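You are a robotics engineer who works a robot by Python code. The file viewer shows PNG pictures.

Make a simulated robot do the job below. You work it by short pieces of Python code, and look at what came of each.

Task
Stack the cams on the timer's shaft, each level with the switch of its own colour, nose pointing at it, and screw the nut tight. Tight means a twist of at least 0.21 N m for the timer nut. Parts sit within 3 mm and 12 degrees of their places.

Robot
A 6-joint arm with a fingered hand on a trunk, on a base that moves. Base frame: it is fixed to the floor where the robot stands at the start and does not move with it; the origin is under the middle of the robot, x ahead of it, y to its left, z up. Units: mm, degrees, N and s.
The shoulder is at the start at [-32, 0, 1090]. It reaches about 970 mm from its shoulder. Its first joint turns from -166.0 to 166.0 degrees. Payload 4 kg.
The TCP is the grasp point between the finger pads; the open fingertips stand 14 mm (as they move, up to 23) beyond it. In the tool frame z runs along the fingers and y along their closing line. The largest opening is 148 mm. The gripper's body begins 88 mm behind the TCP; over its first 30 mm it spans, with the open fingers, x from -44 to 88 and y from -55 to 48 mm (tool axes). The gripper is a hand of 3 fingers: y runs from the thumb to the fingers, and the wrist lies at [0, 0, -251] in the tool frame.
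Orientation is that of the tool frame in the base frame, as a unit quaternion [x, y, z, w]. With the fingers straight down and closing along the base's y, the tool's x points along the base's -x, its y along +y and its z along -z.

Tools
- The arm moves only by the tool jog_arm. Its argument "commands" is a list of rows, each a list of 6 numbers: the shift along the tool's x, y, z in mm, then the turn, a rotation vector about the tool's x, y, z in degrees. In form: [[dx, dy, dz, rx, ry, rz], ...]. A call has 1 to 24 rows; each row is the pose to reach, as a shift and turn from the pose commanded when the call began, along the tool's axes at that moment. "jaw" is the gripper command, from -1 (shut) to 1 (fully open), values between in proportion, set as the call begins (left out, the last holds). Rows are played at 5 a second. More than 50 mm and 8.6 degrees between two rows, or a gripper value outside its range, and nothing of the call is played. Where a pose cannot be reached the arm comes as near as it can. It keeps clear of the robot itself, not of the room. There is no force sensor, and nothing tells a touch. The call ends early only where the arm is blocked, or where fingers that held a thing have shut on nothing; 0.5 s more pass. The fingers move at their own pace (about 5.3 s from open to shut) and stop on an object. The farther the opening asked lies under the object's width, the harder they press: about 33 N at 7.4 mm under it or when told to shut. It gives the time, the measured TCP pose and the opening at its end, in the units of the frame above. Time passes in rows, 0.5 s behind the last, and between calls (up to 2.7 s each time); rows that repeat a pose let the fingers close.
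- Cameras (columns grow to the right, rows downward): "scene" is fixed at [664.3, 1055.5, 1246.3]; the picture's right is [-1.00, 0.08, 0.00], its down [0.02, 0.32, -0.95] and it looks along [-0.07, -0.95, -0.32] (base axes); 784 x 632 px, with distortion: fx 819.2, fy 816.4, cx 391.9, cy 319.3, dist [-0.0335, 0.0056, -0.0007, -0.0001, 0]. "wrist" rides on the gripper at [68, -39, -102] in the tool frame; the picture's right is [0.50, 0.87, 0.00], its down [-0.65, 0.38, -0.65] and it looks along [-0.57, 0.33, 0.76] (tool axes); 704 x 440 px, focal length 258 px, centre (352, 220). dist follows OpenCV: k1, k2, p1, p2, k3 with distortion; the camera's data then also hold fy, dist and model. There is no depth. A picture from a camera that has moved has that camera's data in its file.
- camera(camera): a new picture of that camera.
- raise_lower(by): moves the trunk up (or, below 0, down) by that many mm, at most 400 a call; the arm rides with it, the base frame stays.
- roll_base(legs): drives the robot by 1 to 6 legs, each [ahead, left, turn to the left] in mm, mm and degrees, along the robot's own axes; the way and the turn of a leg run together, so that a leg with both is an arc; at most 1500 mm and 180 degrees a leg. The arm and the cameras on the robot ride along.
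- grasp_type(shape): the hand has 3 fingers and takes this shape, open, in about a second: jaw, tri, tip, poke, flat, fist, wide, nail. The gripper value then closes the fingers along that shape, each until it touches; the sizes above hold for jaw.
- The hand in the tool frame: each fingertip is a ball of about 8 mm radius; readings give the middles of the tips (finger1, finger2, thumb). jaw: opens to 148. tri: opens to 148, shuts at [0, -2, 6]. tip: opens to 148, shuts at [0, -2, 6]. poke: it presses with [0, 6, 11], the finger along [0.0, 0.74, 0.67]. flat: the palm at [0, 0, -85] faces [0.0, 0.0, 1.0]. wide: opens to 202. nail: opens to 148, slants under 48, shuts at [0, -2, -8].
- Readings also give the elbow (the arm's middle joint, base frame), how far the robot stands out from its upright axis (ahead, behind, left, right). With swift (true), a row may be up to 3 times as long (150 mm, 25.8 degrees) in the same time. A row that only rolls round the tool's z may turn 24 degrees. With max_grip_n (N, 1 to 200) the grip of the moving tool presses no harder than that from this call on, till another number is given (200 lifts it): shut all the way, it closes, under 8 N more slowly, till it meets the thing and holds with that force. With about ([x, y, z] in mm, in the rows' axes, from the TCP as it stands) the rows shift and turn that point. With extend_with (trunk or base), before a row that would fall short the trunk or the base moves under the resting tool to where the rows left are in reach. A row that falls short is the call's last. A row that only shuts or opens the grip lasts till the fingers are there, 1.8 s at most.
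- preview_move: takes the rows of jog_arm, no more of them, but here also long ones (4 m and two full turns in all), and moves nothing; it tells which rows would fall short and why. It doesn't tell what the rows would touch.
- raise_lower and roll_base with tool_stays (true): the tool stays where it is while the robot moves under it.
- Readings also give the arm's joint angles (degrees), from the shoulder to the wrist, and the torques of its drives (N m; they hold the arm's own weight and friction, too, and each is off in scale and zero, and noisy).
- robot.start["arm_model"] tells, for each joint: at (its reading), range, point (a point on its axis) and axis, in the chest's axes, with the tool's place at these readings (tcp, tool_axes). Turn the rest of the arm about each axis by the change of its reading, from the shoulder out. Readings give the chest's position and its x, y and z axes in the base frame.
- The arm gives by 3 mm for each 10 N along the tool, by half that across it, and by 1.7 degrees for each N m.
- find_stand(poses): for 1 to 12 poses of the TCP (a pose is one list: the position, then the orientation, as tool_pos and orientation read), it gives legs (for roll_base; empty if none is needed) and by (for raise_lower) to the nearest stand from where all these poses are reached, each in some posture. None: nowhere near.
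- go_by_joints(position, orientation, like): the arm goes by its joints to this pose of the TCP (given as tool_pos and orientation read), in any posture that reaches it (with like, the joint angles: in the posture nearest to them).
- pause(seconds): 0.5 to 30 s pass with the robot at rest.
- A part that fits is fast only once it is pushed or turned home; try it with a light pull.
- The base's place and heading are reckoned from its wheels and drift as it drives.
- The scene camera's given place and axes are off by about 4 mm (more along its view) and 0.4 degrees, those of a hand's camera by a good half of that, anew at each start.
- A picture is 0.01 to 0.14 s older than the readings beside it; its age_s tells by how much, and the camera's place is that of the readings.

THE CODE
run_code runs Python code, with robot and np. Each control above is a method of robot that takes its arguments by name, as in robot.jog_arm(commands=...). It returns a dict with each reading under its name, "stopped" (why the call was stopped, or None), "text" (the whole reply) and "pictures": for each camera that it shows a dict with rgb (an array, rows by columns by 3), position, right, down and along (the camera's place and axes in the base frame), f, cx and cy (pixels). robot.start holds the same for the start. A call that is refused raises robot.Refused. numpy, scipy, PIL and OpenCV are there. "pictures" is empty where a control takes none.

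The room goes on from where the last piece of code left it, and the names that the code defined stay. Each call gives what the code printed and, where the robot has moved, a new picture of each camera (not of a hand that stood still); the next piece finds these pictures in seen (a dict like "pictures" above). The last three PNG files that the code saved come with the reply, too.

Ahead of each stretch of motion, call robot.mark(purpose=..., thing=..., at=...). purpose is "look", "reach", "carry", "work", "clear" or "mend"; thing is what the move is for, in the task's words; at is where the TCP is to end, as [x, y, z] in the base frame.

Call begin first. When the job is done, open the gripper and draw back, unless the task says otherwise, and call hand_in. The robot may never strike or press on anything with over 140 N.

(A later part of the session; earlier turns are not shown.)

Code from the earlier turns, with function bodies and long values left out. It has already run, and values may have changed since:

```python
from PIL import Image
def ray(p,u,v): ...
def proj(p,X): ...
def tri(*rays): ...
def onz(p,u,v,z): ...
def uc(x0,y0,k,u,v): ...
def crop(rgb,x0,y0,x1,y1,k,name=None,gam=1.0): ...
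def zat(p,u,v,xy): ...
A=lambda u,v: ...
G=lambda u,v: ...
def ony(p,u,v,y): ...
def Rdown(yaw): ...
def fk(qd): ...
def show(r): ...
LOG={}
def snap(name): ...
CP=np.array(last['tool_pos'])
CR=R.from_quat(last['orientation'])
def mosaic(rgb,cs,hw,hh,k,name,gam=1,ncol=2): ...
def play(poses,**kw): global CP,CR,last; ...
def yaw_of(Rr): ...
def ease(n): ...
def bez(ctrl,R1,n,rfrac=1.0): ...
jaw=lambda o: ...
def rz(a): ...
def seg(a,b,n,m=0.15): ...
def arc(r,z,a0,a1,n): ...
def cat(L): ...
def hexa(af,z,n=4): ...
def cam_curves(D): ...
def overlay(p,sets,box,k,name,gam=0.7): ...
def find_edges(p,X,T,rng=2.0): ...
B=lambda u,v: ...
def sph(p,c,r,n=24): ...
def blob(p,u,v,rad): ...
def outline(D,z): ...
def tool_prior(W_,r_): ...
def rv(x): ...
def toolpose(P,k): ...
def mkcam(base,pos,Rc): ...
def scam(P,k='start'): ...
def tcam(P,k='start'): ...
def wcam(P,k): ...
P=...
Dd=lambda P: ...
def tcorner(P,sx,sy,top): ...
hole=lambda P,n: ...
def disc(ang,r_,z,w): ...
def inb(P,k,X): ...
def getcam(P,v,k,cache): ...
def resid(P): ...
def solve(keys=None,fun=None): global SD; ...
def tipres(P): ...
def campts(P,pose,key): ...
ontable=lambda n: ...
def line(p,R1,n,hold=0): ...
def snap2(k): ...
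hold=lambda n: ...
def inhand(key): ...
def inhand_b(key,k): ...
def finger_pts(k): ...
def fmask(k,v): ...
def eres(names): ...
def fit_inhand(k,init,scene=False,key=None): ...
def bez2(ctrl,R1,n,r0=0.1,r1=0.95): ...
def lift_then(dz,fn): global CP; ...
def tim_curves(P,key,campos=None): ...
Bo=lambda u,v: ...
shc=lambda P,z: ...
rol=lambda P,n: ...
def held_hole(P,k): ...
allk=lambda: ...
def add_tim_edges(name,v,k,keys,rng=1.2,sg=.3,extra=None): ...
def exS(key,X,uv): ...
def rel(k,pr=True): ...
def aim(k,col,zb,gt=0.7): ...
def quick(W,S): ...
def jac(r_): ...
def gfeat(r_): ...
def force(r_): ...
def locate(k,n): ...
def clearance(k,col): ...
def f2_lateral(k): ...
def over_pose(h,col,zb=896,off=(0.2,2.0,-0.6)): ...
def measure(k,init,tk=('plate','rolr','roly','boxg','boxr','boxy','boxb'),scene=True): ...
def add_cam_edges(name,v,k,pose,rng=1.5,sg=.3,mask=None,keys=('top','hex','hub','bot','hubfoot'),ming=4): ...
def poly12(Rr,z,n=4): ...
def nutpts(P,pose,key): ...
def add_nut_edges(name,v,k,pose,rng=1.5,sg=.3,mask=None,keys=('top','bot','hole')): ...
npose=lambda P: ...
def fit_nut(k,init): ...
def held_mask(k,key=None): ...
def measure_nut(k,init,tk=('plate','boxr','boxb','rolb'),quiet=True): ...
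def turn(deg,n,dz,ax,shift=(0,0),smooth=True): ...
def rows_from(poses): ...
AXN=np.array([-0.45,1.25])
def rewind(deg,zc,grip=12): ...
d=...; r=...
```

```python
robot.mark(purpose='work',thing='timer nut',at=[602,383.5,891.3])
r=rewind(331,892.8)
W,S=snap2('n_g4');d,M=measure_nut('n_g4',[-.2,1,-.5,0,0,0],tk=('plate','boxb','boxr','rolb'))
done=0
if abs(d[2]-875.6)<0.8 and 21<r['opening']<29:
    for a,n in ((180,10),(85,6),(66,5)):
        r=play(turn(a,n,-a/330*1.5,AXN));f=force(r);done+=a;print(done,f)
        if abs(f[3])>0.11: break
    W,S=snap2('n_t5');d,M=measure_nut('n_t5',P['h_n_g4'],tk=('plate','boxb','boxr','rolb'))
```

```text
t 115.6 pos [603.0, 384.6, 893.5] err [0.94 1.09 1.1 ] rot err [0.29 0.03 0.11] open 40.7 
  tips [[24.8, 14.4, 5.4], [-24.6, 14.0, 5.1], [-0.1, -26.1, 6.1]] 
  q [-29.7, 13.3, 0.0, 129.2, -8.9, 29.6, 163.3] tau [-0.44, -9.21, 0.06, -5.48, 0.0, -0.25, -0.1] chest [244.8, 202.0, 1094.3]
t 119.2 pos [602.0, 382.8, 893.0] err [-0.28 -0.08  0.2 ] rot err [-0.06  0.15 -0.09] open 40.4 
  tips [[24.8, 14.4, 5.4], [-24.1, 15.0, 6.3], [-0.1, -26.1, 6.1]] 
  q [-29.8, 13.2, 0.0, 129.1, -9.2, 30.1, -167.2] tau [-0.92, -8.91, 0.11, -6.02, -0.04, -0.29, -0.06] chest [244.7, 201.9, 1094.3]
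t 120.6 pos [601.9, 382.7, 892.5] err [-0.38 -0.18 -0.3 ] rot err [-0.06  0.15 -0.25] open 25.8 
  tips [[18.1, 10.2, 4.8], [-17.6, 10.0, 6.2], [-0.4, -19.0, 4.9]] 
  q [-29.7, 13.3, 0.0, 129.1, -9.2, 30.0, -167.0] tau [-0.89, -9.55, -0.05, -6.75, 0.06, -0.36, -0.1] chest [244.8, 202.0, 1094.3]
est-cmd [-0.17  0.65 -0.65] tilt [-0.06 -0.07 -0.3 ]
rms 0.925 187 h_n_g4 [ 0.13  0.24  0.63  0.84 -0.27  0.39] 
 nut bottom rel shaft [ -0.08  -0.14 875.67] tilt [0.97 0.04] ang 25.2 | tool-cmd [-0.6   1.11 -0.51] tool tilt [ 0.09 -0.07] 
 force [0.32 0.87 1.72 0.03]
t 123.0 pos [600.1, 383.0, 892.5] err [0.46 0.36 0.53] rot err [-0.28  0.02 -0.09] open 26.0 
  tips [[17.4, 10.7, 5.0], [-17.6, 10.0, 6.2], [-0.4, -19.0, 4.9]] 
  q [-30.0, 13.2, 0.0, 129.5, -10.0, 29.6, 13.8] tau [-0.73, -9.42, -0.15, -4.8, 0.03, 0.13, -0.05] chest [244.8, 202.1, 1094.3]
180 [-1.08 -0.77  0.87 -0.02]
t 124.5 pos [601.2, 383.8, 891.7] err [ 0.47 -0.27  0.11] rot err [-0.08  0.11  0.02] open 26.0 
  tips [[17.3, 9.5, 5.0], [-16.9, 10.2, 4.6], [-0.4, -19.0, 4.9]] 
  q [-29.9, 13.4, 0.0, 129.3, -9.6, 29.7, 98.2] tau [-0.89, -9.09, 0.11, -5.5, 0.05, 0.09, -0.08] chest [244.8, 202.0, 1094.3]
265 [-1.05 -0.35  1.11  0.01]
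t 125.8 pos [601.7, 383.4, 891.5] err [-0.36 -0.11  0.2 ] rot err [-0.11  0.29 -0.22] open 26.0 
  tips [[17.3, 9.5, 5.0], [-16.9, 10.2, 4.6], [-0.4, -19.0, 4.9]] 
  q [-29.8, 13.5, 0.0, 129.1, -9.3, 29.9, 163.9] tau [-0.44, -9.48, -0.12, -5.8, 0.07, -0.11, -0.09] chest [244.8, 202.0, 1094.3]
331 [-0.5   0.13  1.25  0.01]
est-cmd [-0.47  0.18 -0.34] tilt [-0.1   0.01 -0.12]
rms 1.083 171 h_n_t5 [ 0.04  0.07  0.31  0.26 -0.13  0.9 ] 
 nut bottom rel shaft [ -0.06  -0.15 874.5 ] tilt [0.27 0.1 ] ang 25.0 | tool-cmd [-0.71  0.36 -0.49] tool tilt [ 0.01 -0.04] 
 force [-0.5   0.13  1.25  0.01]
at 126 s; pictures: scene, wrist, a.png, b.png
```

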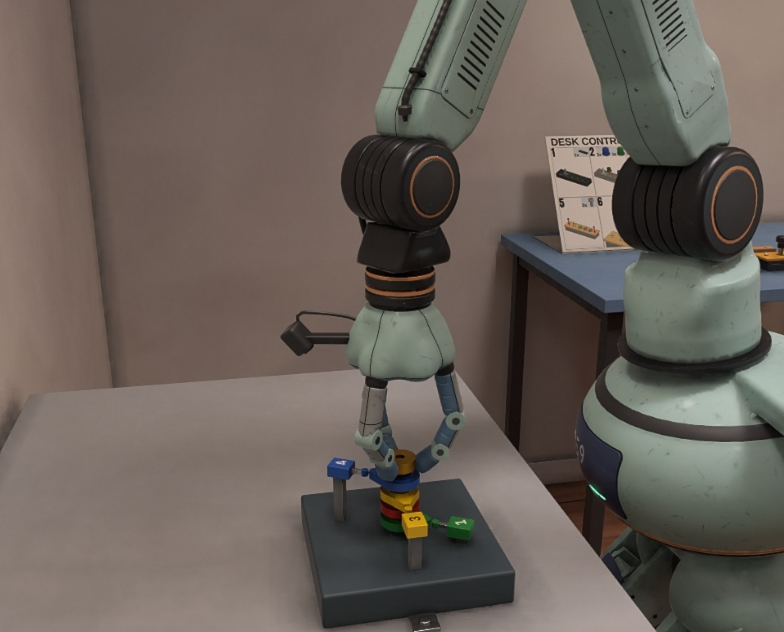

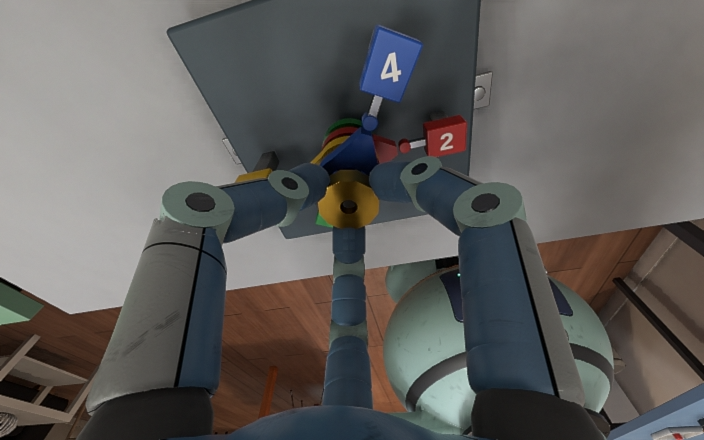

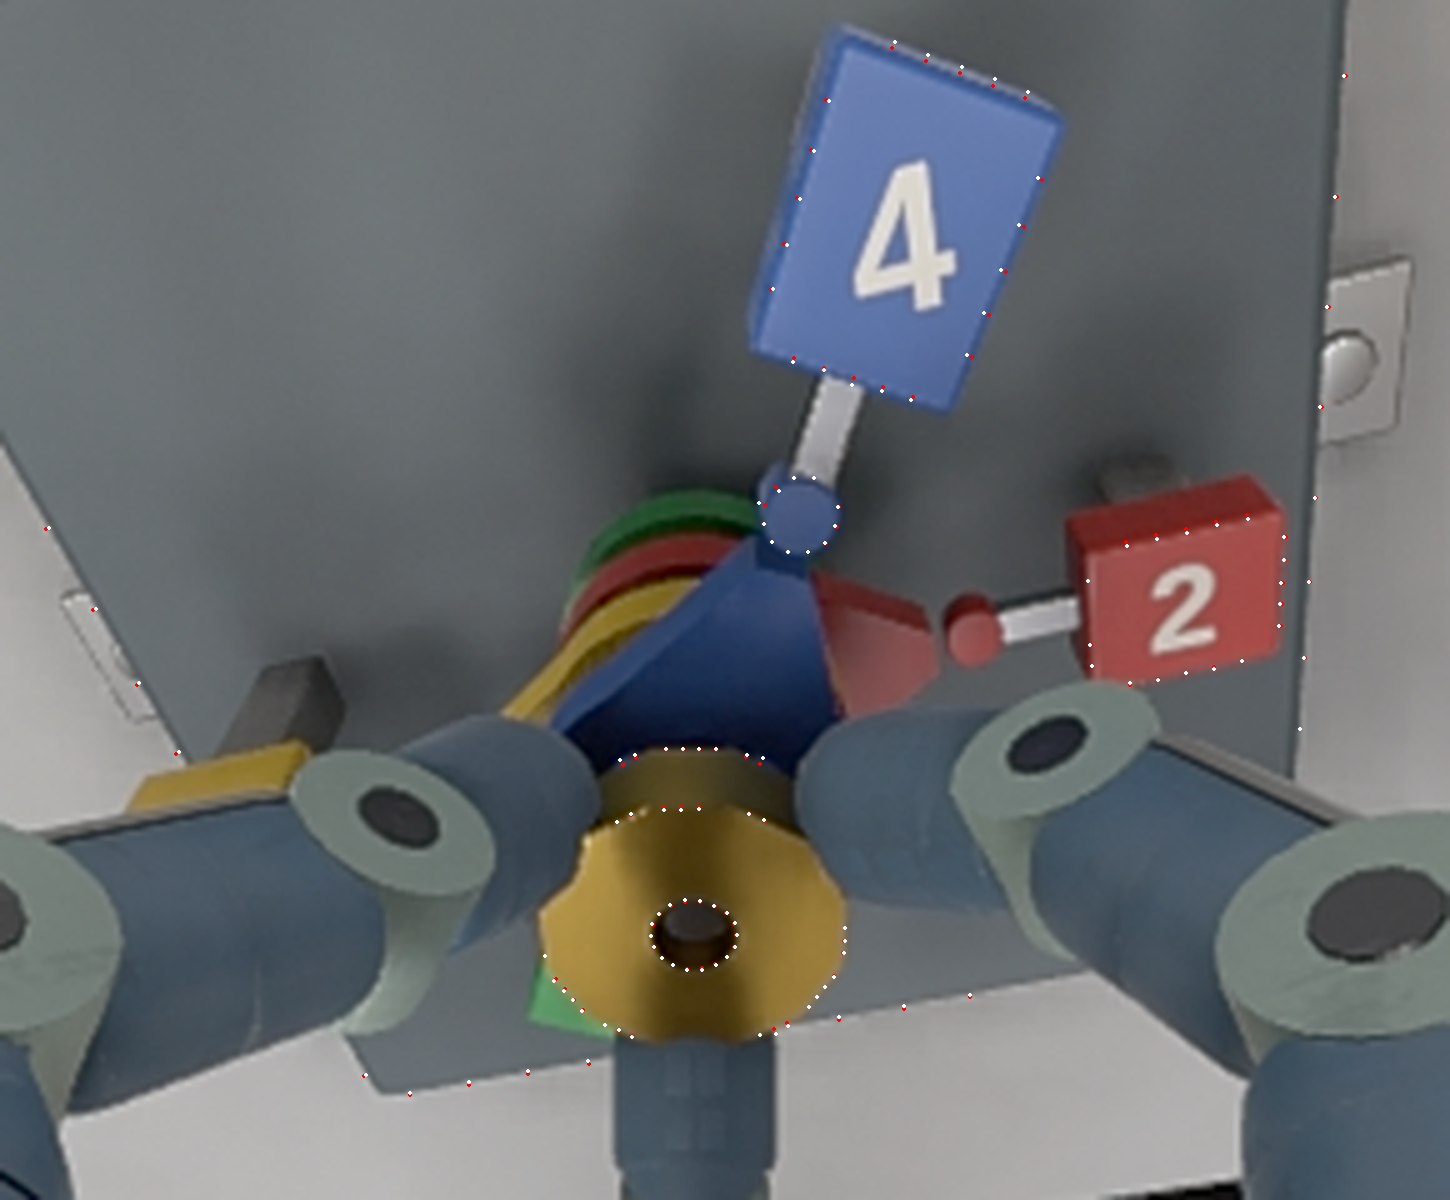

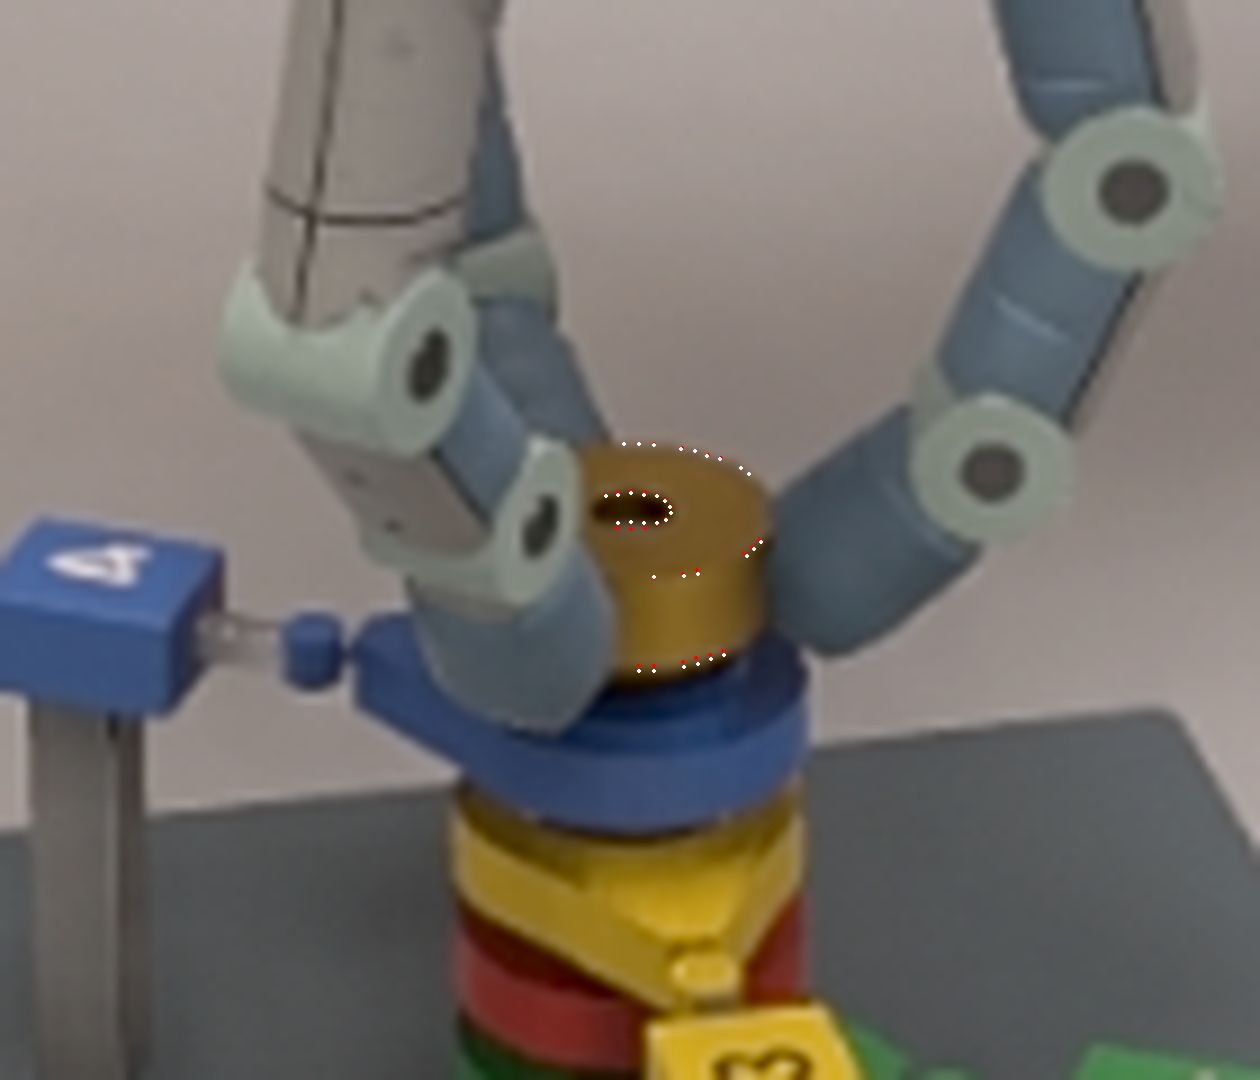

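```python
robot.mark(purpose='work',thing='timer nut',at=[601,383,890.3])
AXN=np.array([-0.2,0.7])
r=rewind(270,890.9,grip=16)
W,S=snap2('n_g5');TK=('plate','boxb','boxr','boxg','boxy');d,M=measure_nut('n_g5',[-.1,.5,-.2,0,0,0],tk=TK)
done=0;prev='n_g5'
if 21<r['opening']<29:
    for a,n in ((60,5),(35,3),(30,3),(25,3),(25,3)):
        r=play(turn(a,n,-a/330*1.3,AXN));f=force(r);done+=a;print(done,f)
        k='n_f%d'%done;W,S=snap2(k);d,M=measure_nut(k,P['h_'+prev],tk=TK)
        slip=P['h_'+k][5]-P['h_n_g5'][5];prev=k
        if abs(f[3])>0.1 or abs(slip)>5: break
```

```text
t 126.8 pos [601.6, 383.4, 891.5] err [-0.46 -0.11  0.2 ] rot err [-0.22  0.32  0.11] open 40.7 
  tips [[24.2, 13.8, 5.8], [-24.5, 14.0, 6.3], [0.5, -28.2, 4.5]] 
  q [-29.8, 13.5, 0.0, 129.1, -9.3, 29.9, 163.7] tau [-0.6, -8.95, -0.16, -5.73, 0.06, -0.2, -0.04] chest [244.8, 202.0, 1094.3]
t 129.7 pos [601.3, 383.5, 889.9] err [-0.64  1.02 -1.  ] rot err [-0.05  0.1   0.1 ] open 41.1 
  tips [[24.2, 13.8, 5.8], [-24.5, 14.0, 6.3], [0.5, -28.2, 4.5]] 
  q [-29.6, 13.4, 0.0, 129.4, -9.4, 29.5, -106.3] tau [0.08, -9.58, 0.21, -5.42, 0.08, -0.19, -0.06] chest [244.8, 202.1, 1094.3]
t 131.4 pos [600.9, 383.4, 889.4] err [-1.04  0.92 -1.5 ] rot err [-0.05  0.1   0.1 ] open 25.1 
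  tips [[17.1, 7.8, 5.4], [-18.0, 10.3, 5.9], [-0.2, -17.9, 4.8]] 
  q [-29.5, 13.4, 0.0, 129.5, -9.4, 29.3, -106.3] tau [-0.17, -10.22, -0.13, -7.01, -0.05, -0.39, -0.1] chest [244.7, 202.1, 1094.3]
est-cmd [-0.99  0.01 -1.57] tilt [-0.07 -0.1   0.05]
rms 0.762 135 h_n_g5 [-0.79  0.53 -0.88  1.21  0.31  0.77] 
 nut bottom rel shaft [ -0.13  -0.04 874.79] tilt [ 1.17 -0.54] ang 24.6 | tool-cmd [-0.45  0.27 -0.99] tool tilt [ 0.   -0.08] 
 force [1.05 0.12 3.09 0.02]
t 132.8 pos [599.9, 383.2, 890.8] err [-1.31  0.82  0.14] rot err [-0.12  0.14 -0.19] open 25.0 
  tips [[16.7, 9.0, 4.8], [-18.0, 10.3, 5.9], [-0.2, -17.9, 4.8]] 
  q [-29.7, 13.4, 0.0, 129.6, -9.5, 29.4, -45.7] tau [0.51, -10.75, 0.02, -8.22, -0.29, -0.97, -0.05] chest [244.5, 202.2, 1094.3]
60 [ 4.21 -0.26  2.72 -0.02]
est-cmd [-1.67  0.86 -0.4 ] tilt [-0.1  -0.1  -0.17]
rms 0.708 185 h_n_f60 [-1.01  0.71 -0.06  0.01 -0.78 -0.67] 
 nut bottom rel shaft [  0.18  -0.16 874.25] tilt [-0.86  0.2 ] ang 23.1 | tool-cmd [-1.02  0.82 -0.47] tool tilt [-0.08  0.12] 
 force [ 4.21 -0.26  2.72 -0.02]
t 133.7 pos [600.4, 384.0, 889.5] err [-0.48  1.34 -1.02] rot err [-0.11  0.29  0.25] open 25.0 
  tips [[16.7, 9.0, 4.8], [-18.0, 10.3, 5.9], [-0.2, -17.9, 4.8]] 
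  q [-29.7, 13.5, 0.0, 129.4, -9.2, 29.5, -11.4] tau [2.28, -10.71, 0.12, -6.86, -0.37, -0.25, -0.05] chest [244.5, 202.5, 1094.3]
95 [ 2.59 -2.95  3.47 -0.04]
est-cmd [-0.64  1.15 -0.88] tilt [-0.08  0.1   0.22]
rms 0.842 174 h_n_f95 [-0.74  0.62 -0.37  0.31 -0.38 -0.07] 
 nut bottom rel shaft [ -0.02   0.16 874.32] tilt [-0.22  0.27] ang 19.3 | tool-cmd [-0.61  1.49 -0.57] tool tilt [0.27 0.25] 
 force [ 2.59 -2.95  3.47 -0.04]
t 134.6 pos [600.2, 385.3, 890.3] err [-0.56  2.28 -0.1 ] rot err [-0.04 -0.    0.12] open 25.1 
  tips [[16.7, 9.0, 4.8], [-18.0, 10.3, 5.9], [-0.2, -17.9, 4.8]] 
  q [-29.9, 13.5, 0.0, 129.6, -9.6, 29.2, 19.1] tau [2.62, -9.99, 0.1, -7.16, -0.41, -0.31, -0.1] chest [244.6, 202.5, 1094.3]
125 [ 3.05 -2.9   2.26  0.  ]
est-cmd [-0.48  1.58 -1.05] tilt [ 0.02 -0.21  0.09]
rms 0.727 152 h_n_f125 [-0.22  0.07 -1.18  0.46  0.56 -1.44] 
 nut bottom rel shaft [ -0.83   0.77 875.05] tilt [-0.57 -0.52] ang 17.7 | tool-cmd [-0.55  1.69 -0.54] tool tilt [-0.32  0.16] 
 force [ 3.05 -2.9   2.26  0.  ]
t 135.5 pos [600.5, 385.4, 890.3] err [-0.31  2.07 -0.  ] rot err [ 0.14 -0.08  0.16] open 25.2 
  tips [[17.0, 8.3, 5.3], [-17.3, 10.5, 6.6], [-0.2, -17.9, 4.8]] 
  q [-29.9, 13.4, 0.0, 129.6, -9.6, 29.0, 44.1] tau [0.48, -10.45, -0.03, -6.08, -0.14, -0.09, 0.03] chest [244.8, 202.2, 1094.3]
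150 [ 1.   -1.85  3.14 -0.1 ]
est-cmd [ 0.34  1.98 -0.7 ] tilt [ 0.19 -0.32  0.17]
rms 0.928 184 h_n_f150 [-0.49  0.36 -0.44 -0.12 -0.07  4.5 ] 
 nut bottom rel shaft [ -0.08   0.1  874.16] tilt [-0.08  0.03] ang 28.7 | tool-cmd [ 0.11  1.2  -0.59] tool tilt [-0.2  -0.03] 
 force [ 1.   -1.85  3.14 -0.1 ]
at 135 s; pictures: scene, wrist, a.png, b.png
```

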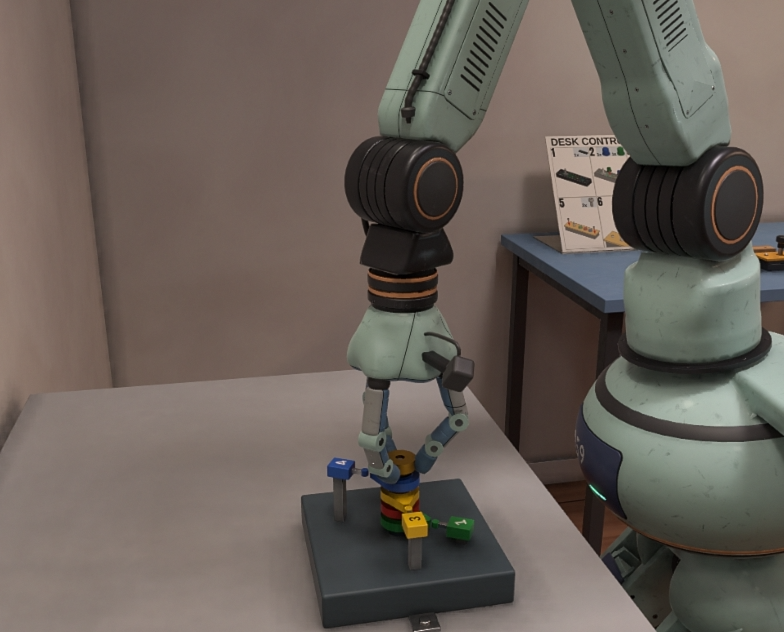

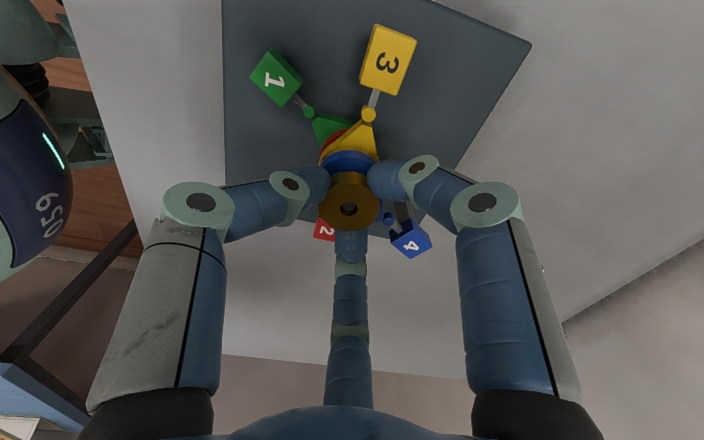

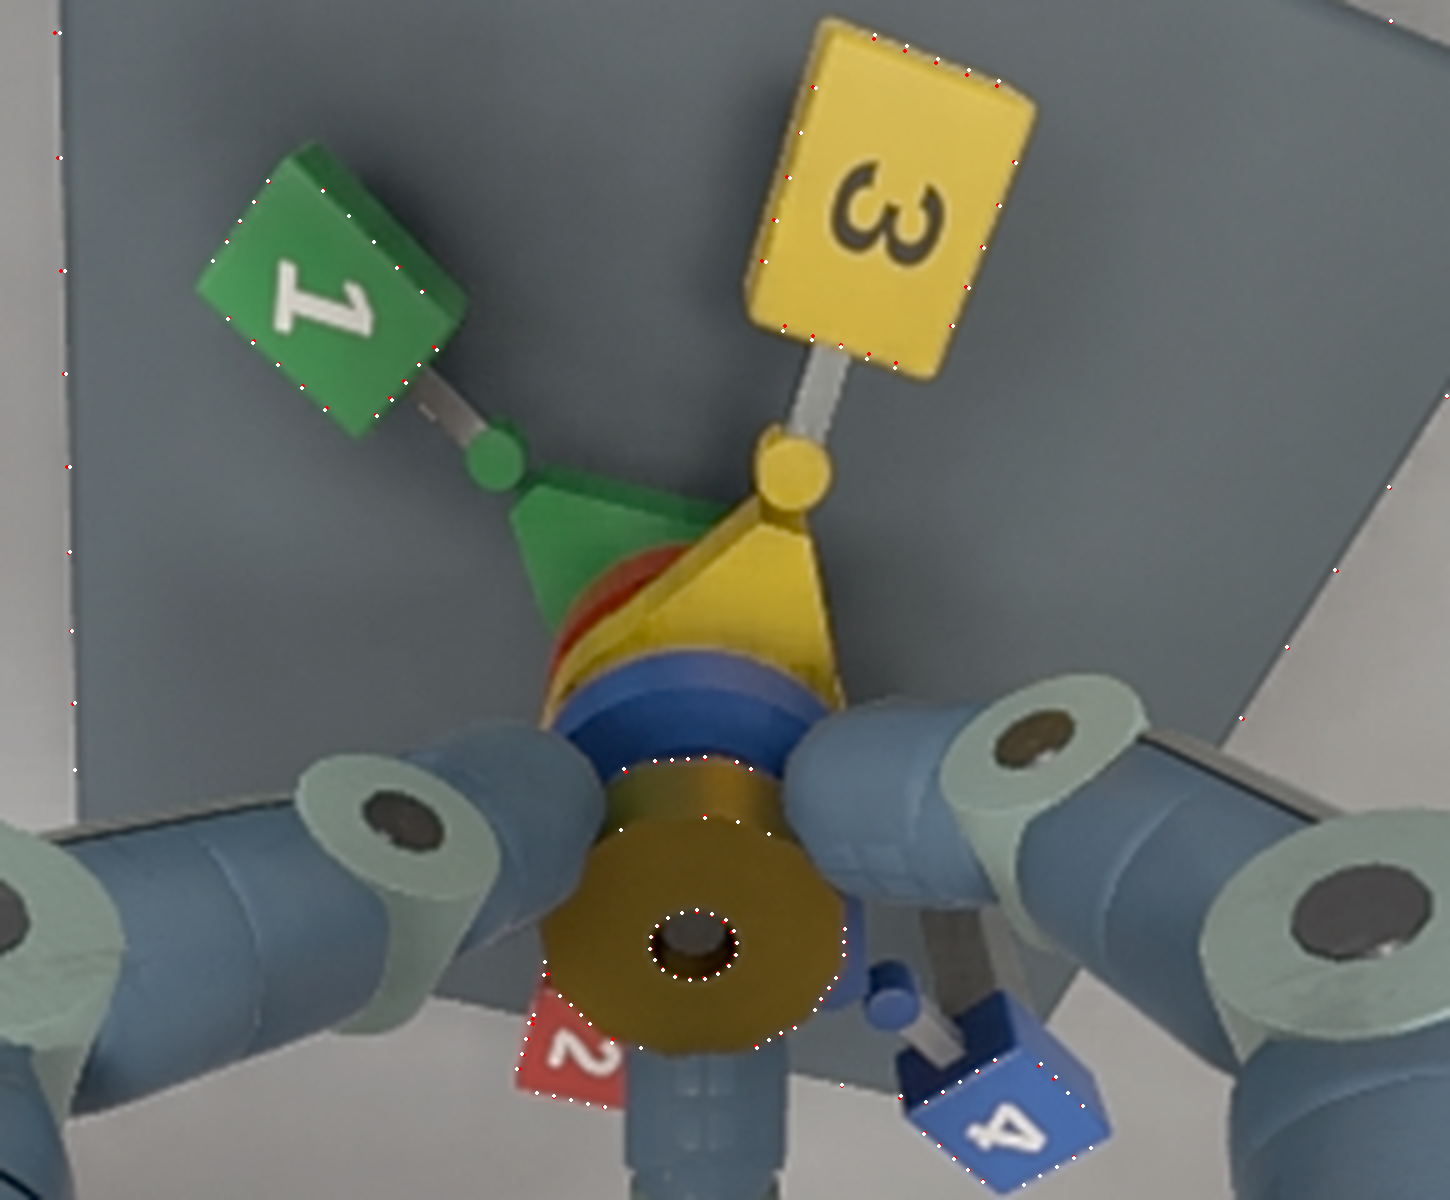

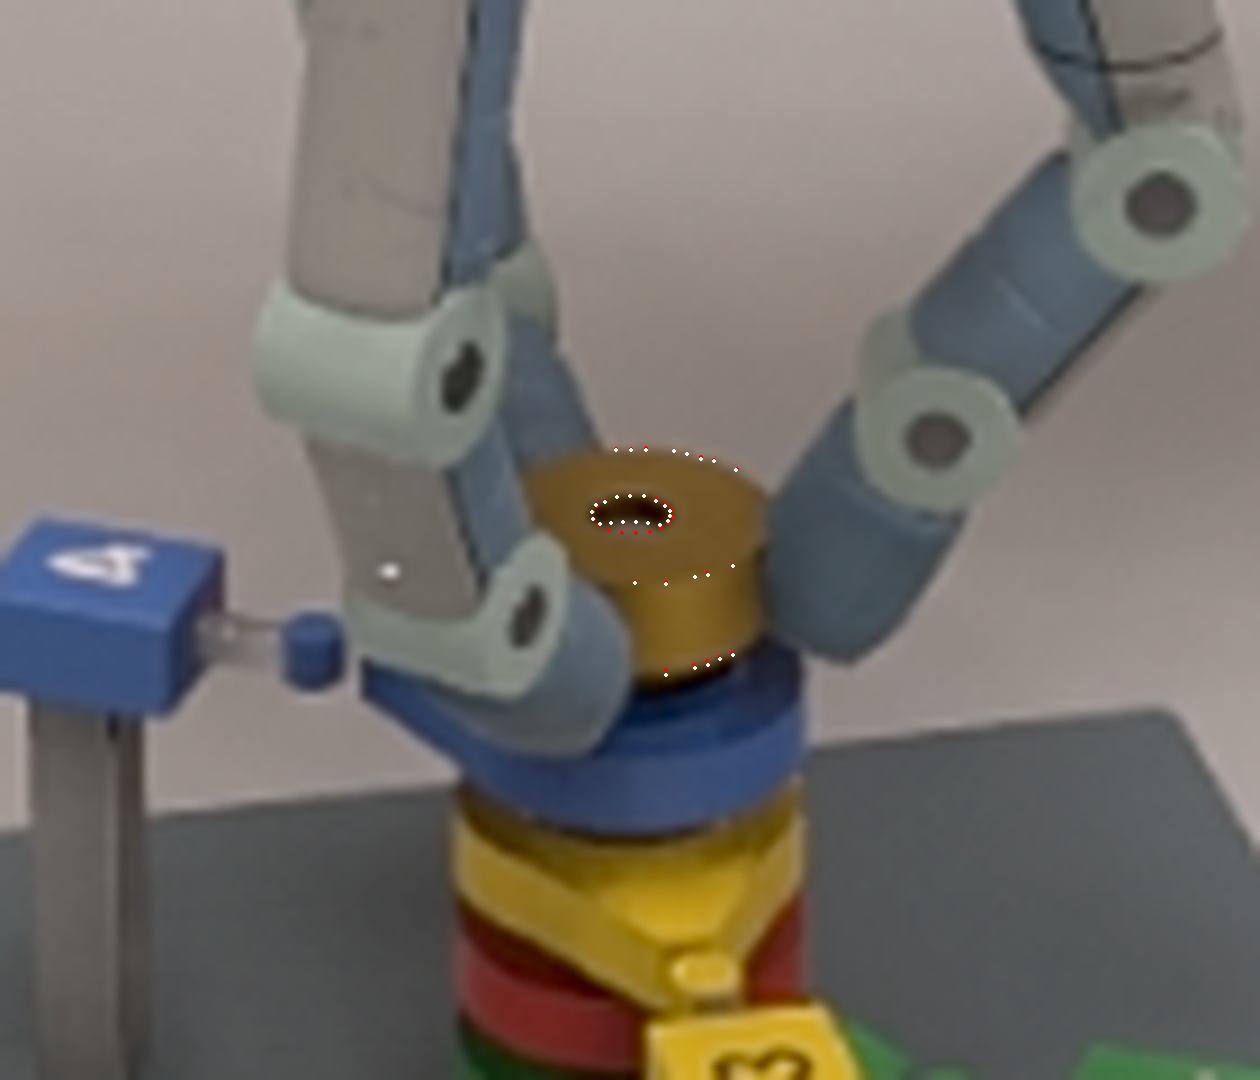

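```python
x=robot.camera(camera='wrist');print({k:v for k,v in x.items() if k!='pictures'})
base=[v['r']['joint torques'][6] for k,v in LOG.items() if k!='n_f150'];T0=np.mean(base);print(T0,np.std(base),len(base))
if 'joint torques' in x:
    print([robot.camera(camera='wrist')['joint torques'][6] for i in range(8)])
```

```text
{'stopped': None, 'text': 'taken', 'taken': ''}
-0.0764 0.030117104774529706 50
at 135 s; pictures: none, as the robot has not moved
```

```python
for a,n in ((20,3),(15,2)):
    r=play(turn(a,n,-a/330*1.3,AXN,shift=(0,0.1)),jaw=-1,max_grip_n=22);done+=a;tw=r['joint torques'][6]-T0;print(done,'twist',tw)
    k='n_f%d'%done;W,S=snap2(k);d,M=measure_nut(k,P['h_'+prev]+[0,0,0,0,0,3],tk=TK);prev=k
    if tw>0.3: break
```

```text
t 136.5 pos [602.4, 383.6, 890.6] err [ 1.46 -0.04  0.37] rot err [ 0.08 -0.1   0.68] open 24.9 
  tips [[16.7, 9.5, 5.4], [-11.8, 14.4, 5.6], [0.5, -19.8, 5.3]] 
  q [-29.7, 13.5, 0.0, 129.6, -9.6, 28.9, 63.5] tau [-2.31, -9.77, 0.19, -6.89, 0.53, -1.25, 0.22] chest [244.8, 201.6, 1094.3]
170 twist 0.2964
est-cmd [ 0.39 -0.45 -0.73] tilt [ 0.1  -0.35  0.69]
rms 0.954 176 h_n_f170 [ 1.13 -0.55 -1.01  0.13 -0.11 -5.52] 
 nut bottom rel shaft [  0.12   0.22 874.23] tilt [-0.22  0.1 ] ang 29.1 | tool-cmd [ 0.45 -0.75 -1.  ] tool tilt [-0.15 -0.06] 
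 force [ 1.73  4.63 -1.08 -0.28]
t 137.5 pos [605.3, 386.3, 890.1] err [ 4.21  2.43 -0.07] rot err [-0.07 -0.16  0.29] open 25.0 
  tips [[13.9, 5.4, 3.8], [-13.0, 15.1, 4.6], [0.1, -20.1, 5.0]] 
  q [-29.9, 13.8, 0.0, 129.0, -9.8, 29.2, 79.1] tau [-1.82, -9.44, -0.09, -1.9, 0.57, 2.36, 0.17] chest [245.8, 201.7, 1094.8]
185 twist 0.2464
est-cmd [ 3.91  2.26 -0.3 ] tilt [-0.02 -0.37  0.34]
rms 1.4 129 h_n_f185 [  7.85  -5.2  -12.02  -7.09  -7.   -22.44] 
 nut bottom rel shaft [  2.01  10.84 885.57] tilt [9.78 0.79] ang 27.1 | tool-cmd [ 3.81  1.73 -0.84] tool tilt [-0.11  0.12] 
 force [-9.79 -3.76  7.25 -0.23]
at 137 s; pictures: scene, wrist, a.png, b.png
```

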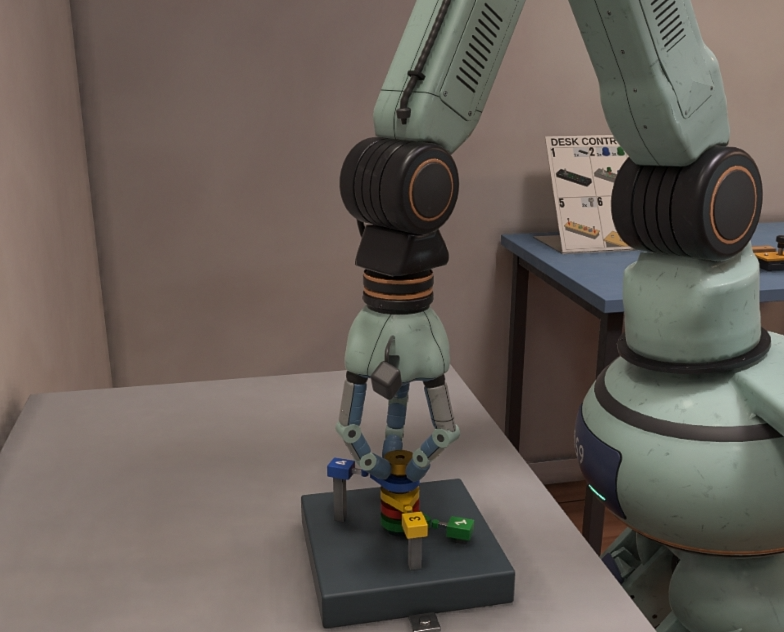

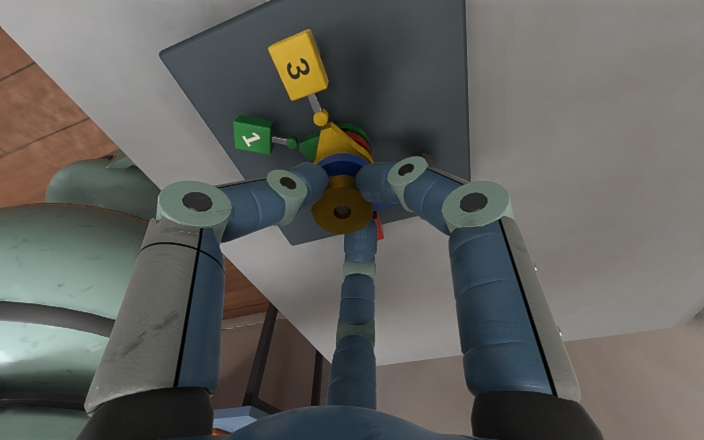

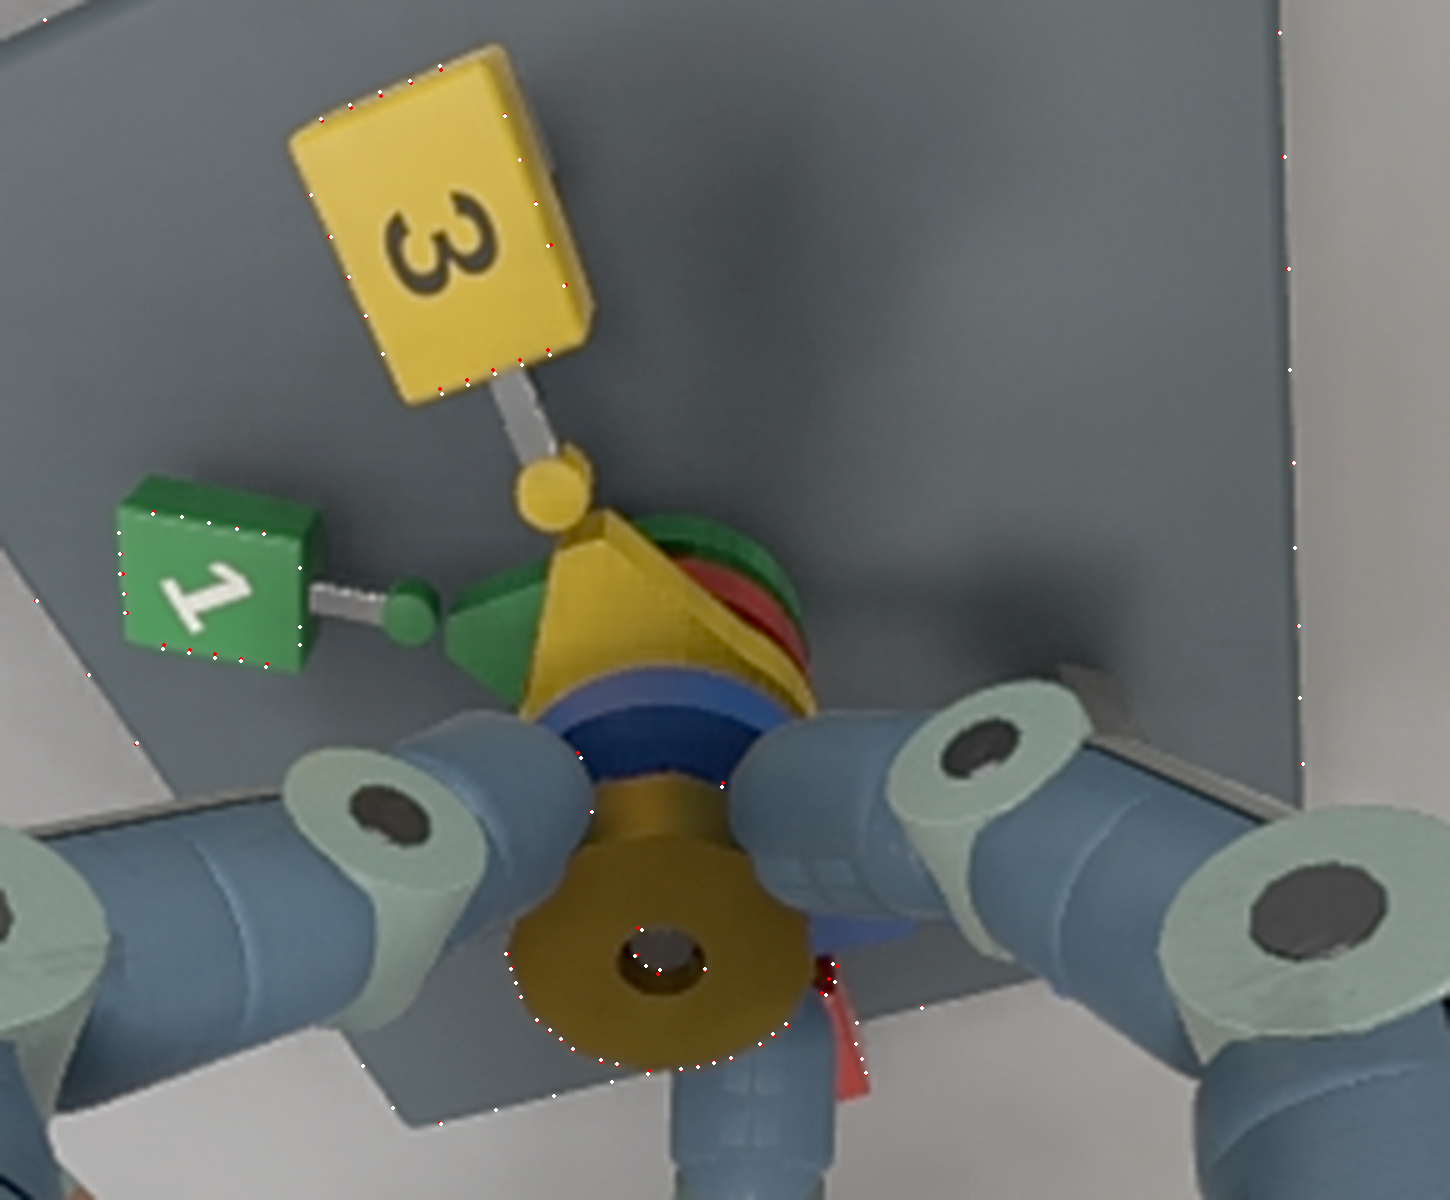

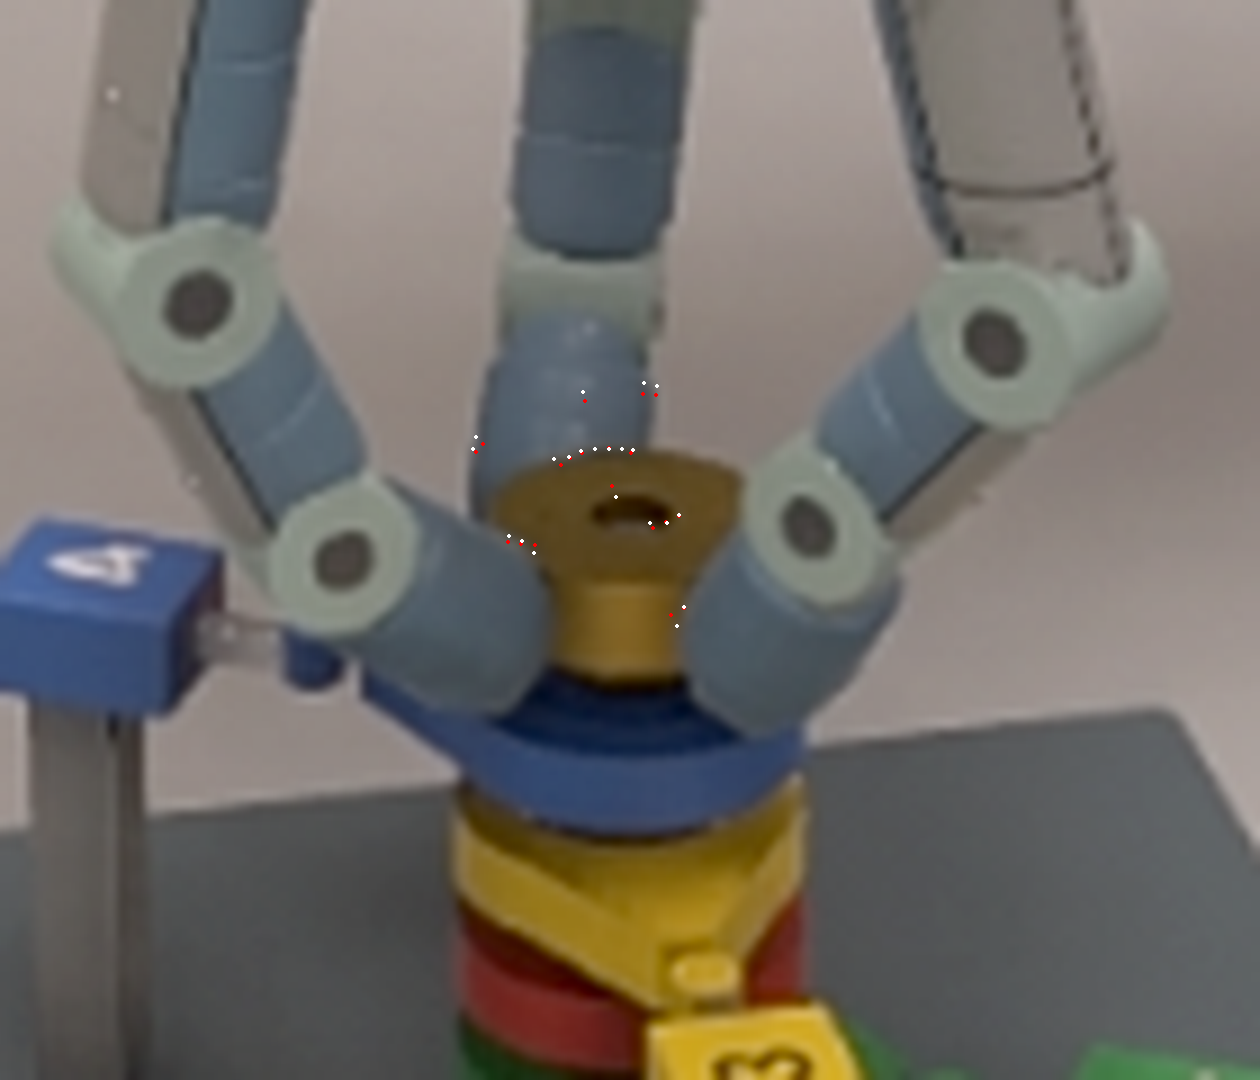

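```python
import io,contextlib
def nut_angle(k):
    c=wcam(P,k);res=[]
    ang=np.arange(0,360,2.);ctr=shc(P,890.2)
    X=ctr+14.75*np.c_[np.cos(np.radians(ang)),np.sin(np.radians(ang)),0*ang];T=np.c_[-np.sin(np.radians(ang)),np.cos(np.radians(ang)),0*ang]
    uv,n,g=find_edges(c,X,T,2.2);d=c['position']-X;d[:,2]=0;face=((X-ctr)*d).sum(1)/14.75/np.linalg.norm(d,axis=1)
    ok=(g>5)&fmask(k,'W')('top',X,uv)&((face>.5)|(face<-.05))
    Y=np.array([onz(c,*q,890.2) for q in uv[ok]])-ctr;rr=np.hypot(Y[:,0],Y[:,1]);aa=np.degrees(np.arctan2(Y[:,1],Y[:,0]))
    Am=np.c_[np.ones(len(aa)),np.cos(np.radians(aa)),np.sin(np.radians(aa)),np.cos(np.radians(2*aa)),np.sin(np.radians(2*aa))]
    for a0 in np.arange(0,30,.5):
        e=rr-14.45/np.cos(np.radians((aa-a0+15)%30-15));w=np.ones(len(e))
        for i in range(5):
            x=np.linalg.lstsq(Am*w[:,None],e*w,rcond=None)[0];z=e-Am@x;w=1/np.sqrt(1+(z/.12)**2)
        res.append(np.mean(np.minimum(np.abs(z),.3)))
    return np.argmin(res)*.5,round(min(res),3),round(max(res),3),int(ok.sum())
for k in ['n_t5','n_g5','n_f60','n_f95','n_f125','n_f150','n_f170','n_f185']:
    p_,R_=toolpose(P,k);print(k,nut_angle(k),'hand yaw',round(yaw_of(R_),2),'cmd',round(yaw_of(LOG[k]['cmd'][1]),2))
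ims=[crop(LOG[k]['W']['rgb'],295,150,410,260,6,None,.6) for k in ['n_f125','n_f150','n_f170','n_f185']]
big=Image.new('RGB',(1380,1320))
for i,im in enumerate(ims): big.paste(im,((i%2)*690,(i//2)*660))
big.save('a.png')
```

```text
n_t5 (np.float64(25.5), np.float64(0.114), np.float64(0.223), 85) hand yaw 144.11 cmd 144.0
n_g5 (np.float64(24.0), np.float64(0.054), np.float64(0.205), 93) hand yaw 53.86 cmd 54.0
n_f60 (np.float64(23.0), np.float64(0.055), np.float64(0.201), 91) hand yaw -6.18 cmd -6.0
n_f95 (np.float64(18.5), np.float64(0.072), np.float64(0.21), 89) hand yaw -40.68 cmd -41.0
n_f125 (np.float64(18.5), np.float64(0.093), np.float64(0.191), 77) hand yaw -70.91 cmd -71.0
n_f150 (np.float64(29.5), np.float64(0.099), np.float64(0.224), 83) hand yaw -95.78 cmd -96.0
n_f170 (np.float64(29.0), np.float64(0.082), np.float64(0.201), 92) hand yaw -115.35 cmd -116.0
n_f185 (np.float64(29.5), np.float64(0.093), np.float64(0.231), 77) hand yaw -130.76 cmd -131.0
at 137 s; pictures: a.png
```

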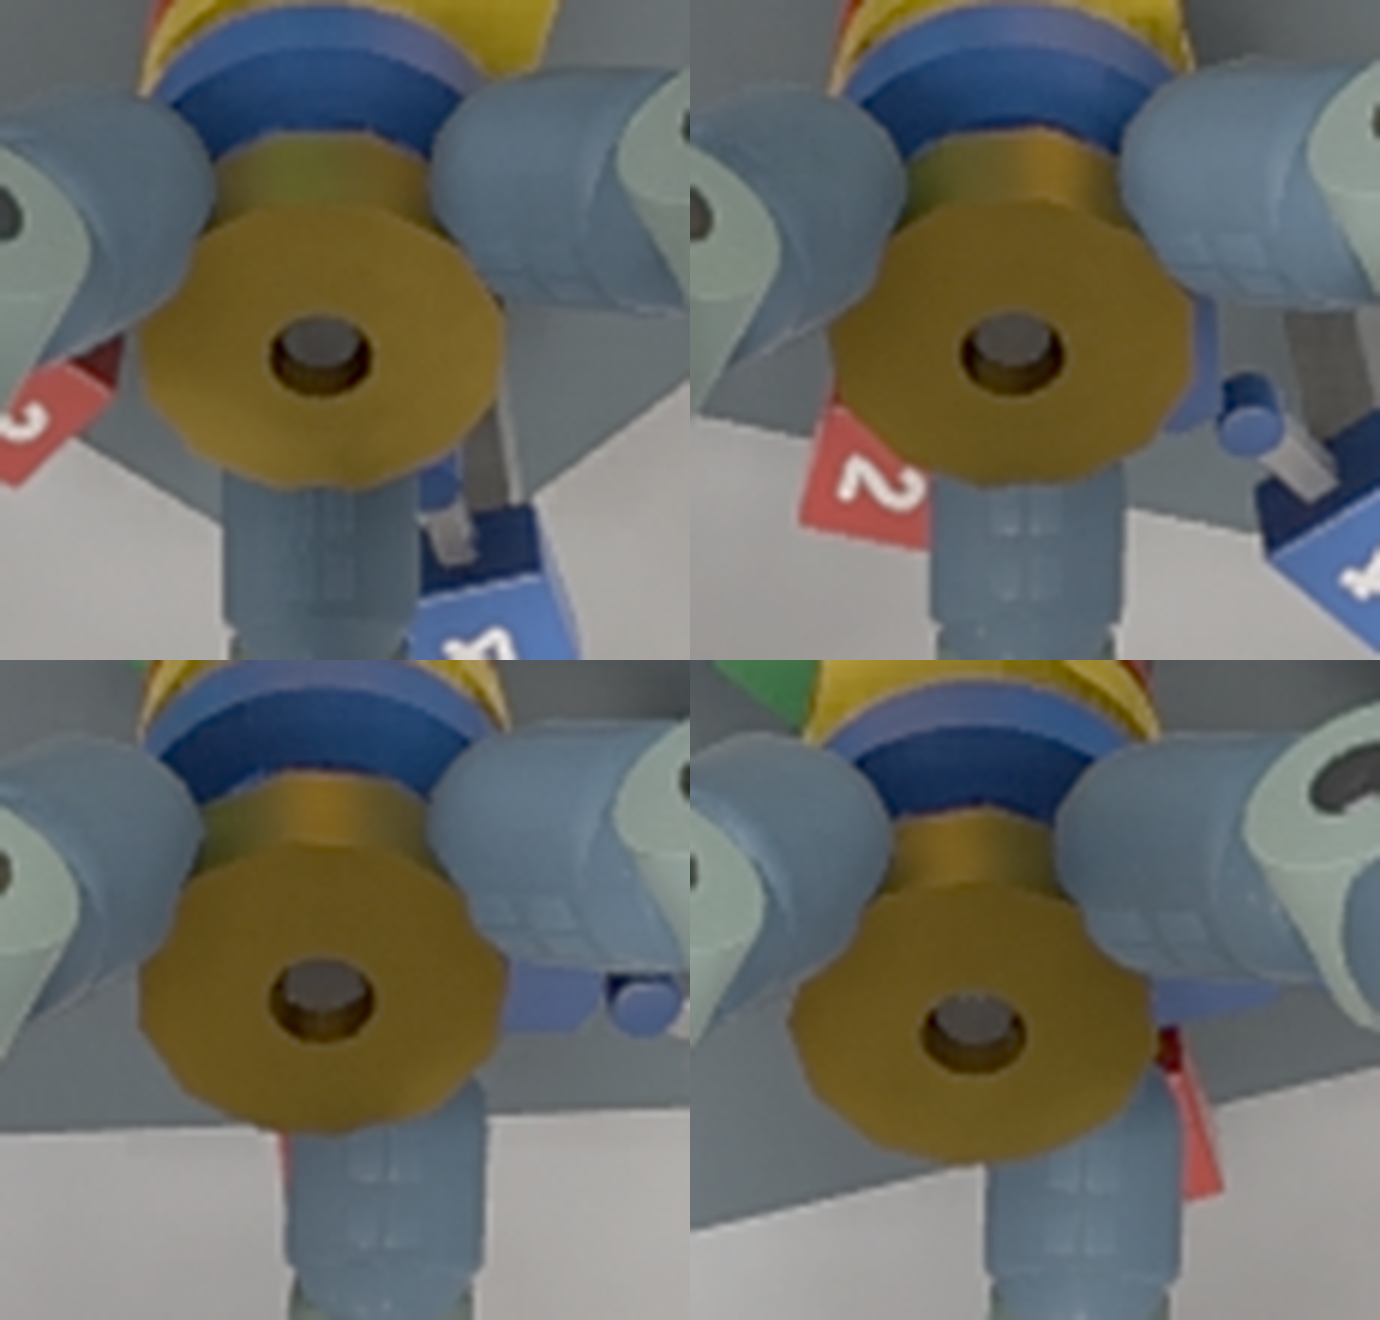

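```python
robot.mark(purpose='work',thing='timer nut',at=[601,383.3,890.3])
r=play(hold(2),jaw=jaw(40))
assert r['opening']>35
r=play(turn(-10.3,2,0.3,AXN,shift=(0,-0.3)))
r=play(hold(3),jaw=-1,max_grip_n=35)
W,S=snap2('n_g6');d,M=measure_nut('n_g6',[-.2,.5,-.5,0,0,0],tk=TK);print(nut_angle('n_g6'))
if 19<r['opening']<29:
    r=play(turn(14,3,0,AXN));tw=r['joint torques'][6]-T0;print('twist',tw)
    W,S=snap2('n_h1');d,M=measure_nut('n_h1',P['h_n_g6']+[0,0,0,0,0,13],tk=TK);print(nut_angle('n_h1'),yaw_of(toolpose(P,'n_h1')[1])-yaw_of(CR))
```

```text
t 138.7 pos [600.4, 384.4, 891.6] err [-0.69  0.53  1.43] rot err [-0.06  0.1   0.03] open 39.7 
  tips [[24.9, 14.0, 6.0], [-24.2, 15.4, 5.9], [-0.8, -28.2, 5.7]] 
  q [-30.0, 13.5, 0.0, 129.5, -9.7, 29.2, 79.5] tau [-0.81, -9.09, -0.14, -5.95, 0.06, -0.13, -0.09] chest [245.0, 201.5, 1095.4]
t 139.6 pos [602.0, 383.6, 890.1] err [ 1.01  0.11 -0.37] rot err [ 0.01 -0.01  0.03] open 39.4 
  tips [[24.3, 14.0, 6.2], [-24.2, 15.4, 5.9], [-0.8, -28.2, 5.7]] 
  q [-29.8, 13.5, 0.0, 129.5, -9.6, 29.1, 68.8] tau [-1.4, -9.56, 0.3, -5.1, -0.01, -0.31, -0.06] chest [245.0, 201.5, 1095.4]
t 141.3 pos [600.6, 384.4, 889.0] err [-0.39  0.91 -1.47] rot err [-0.14  0.04  0.03] open 23.4 
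  tips [[16.9, 8.3, 4.9], [-16.1, 8.8, 5.5], [-0.5, -18.9, 4.8]] 
  q [-29.8, 13.5, 0.0, 129.6, -9.5, 29.0, 68.8] tau [0.62, -9.97, 0.23, -7.52, -0.12, -0.78, -0.06] chest [244.8, 201.6, 1095.4]
est-cmd [-0.19  0.82 -1.09] tilt [-0.02 -0.21  0.02]
rms 0.968 170 h_n_g6 [ 0.67  0.44 -1.19  0.05  0.2  -0.62] 
 nut bottom rel shaft [  0.09   0.69 874.42] tilt [-0.19 -0.01] ang 28.9 | tool-cmd [-0.33  0.75 -1.23] tool tilt [-0.05  0.14] 
 force [ 2.94  0.26  1.3  -0.02]
(np.float64(28.0), np.float64(0.078), np.float64(0.204), 84)
t 142.4 pos [600.9, 384.7, 888.2] err [-0.23  1.11 -2.27] rot err [ 0.    0.25 -0.27] open 22.7 
  tips [[17.6, 6.8, 5.1], [-14.6, 12.0, 4.7], [0.1, -16.8, 4.9]] 
  q [-29.8, 13.7, 0.0, 129.4, -9.3, 29.3, 82.9] tau [-0.47, -10.29, 0.04, -6.74, -0.03, -0.25, -0.05] chest [245.1, 201.6, 1095.4]
twist 0.026399999999999993
est-cmd [-0.64  0.92 -1.5 ] tilt [ 0.06 -0.04 -0.24]
rms 0.838 171 h_n_h1 [ 0.49  0.66 -1.45  0.04  0.08 13.3 ] 
 nut bottom rel shaft [  0.14   0.5  874.35] tilt [0.09 0.13] ang 28.4 | tool-cmd [-0.45  0.96 -1.57] tool tilt [0.17 0.16] 
 force [ 0.58 -0.23  3.42 -0.02]
(np.float64(28.5), np.float64(0.078), np.float64(0.203), 76) -0.24498769695841816
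at 142 s; pictures: scene, wrist, a.png, b.png
```

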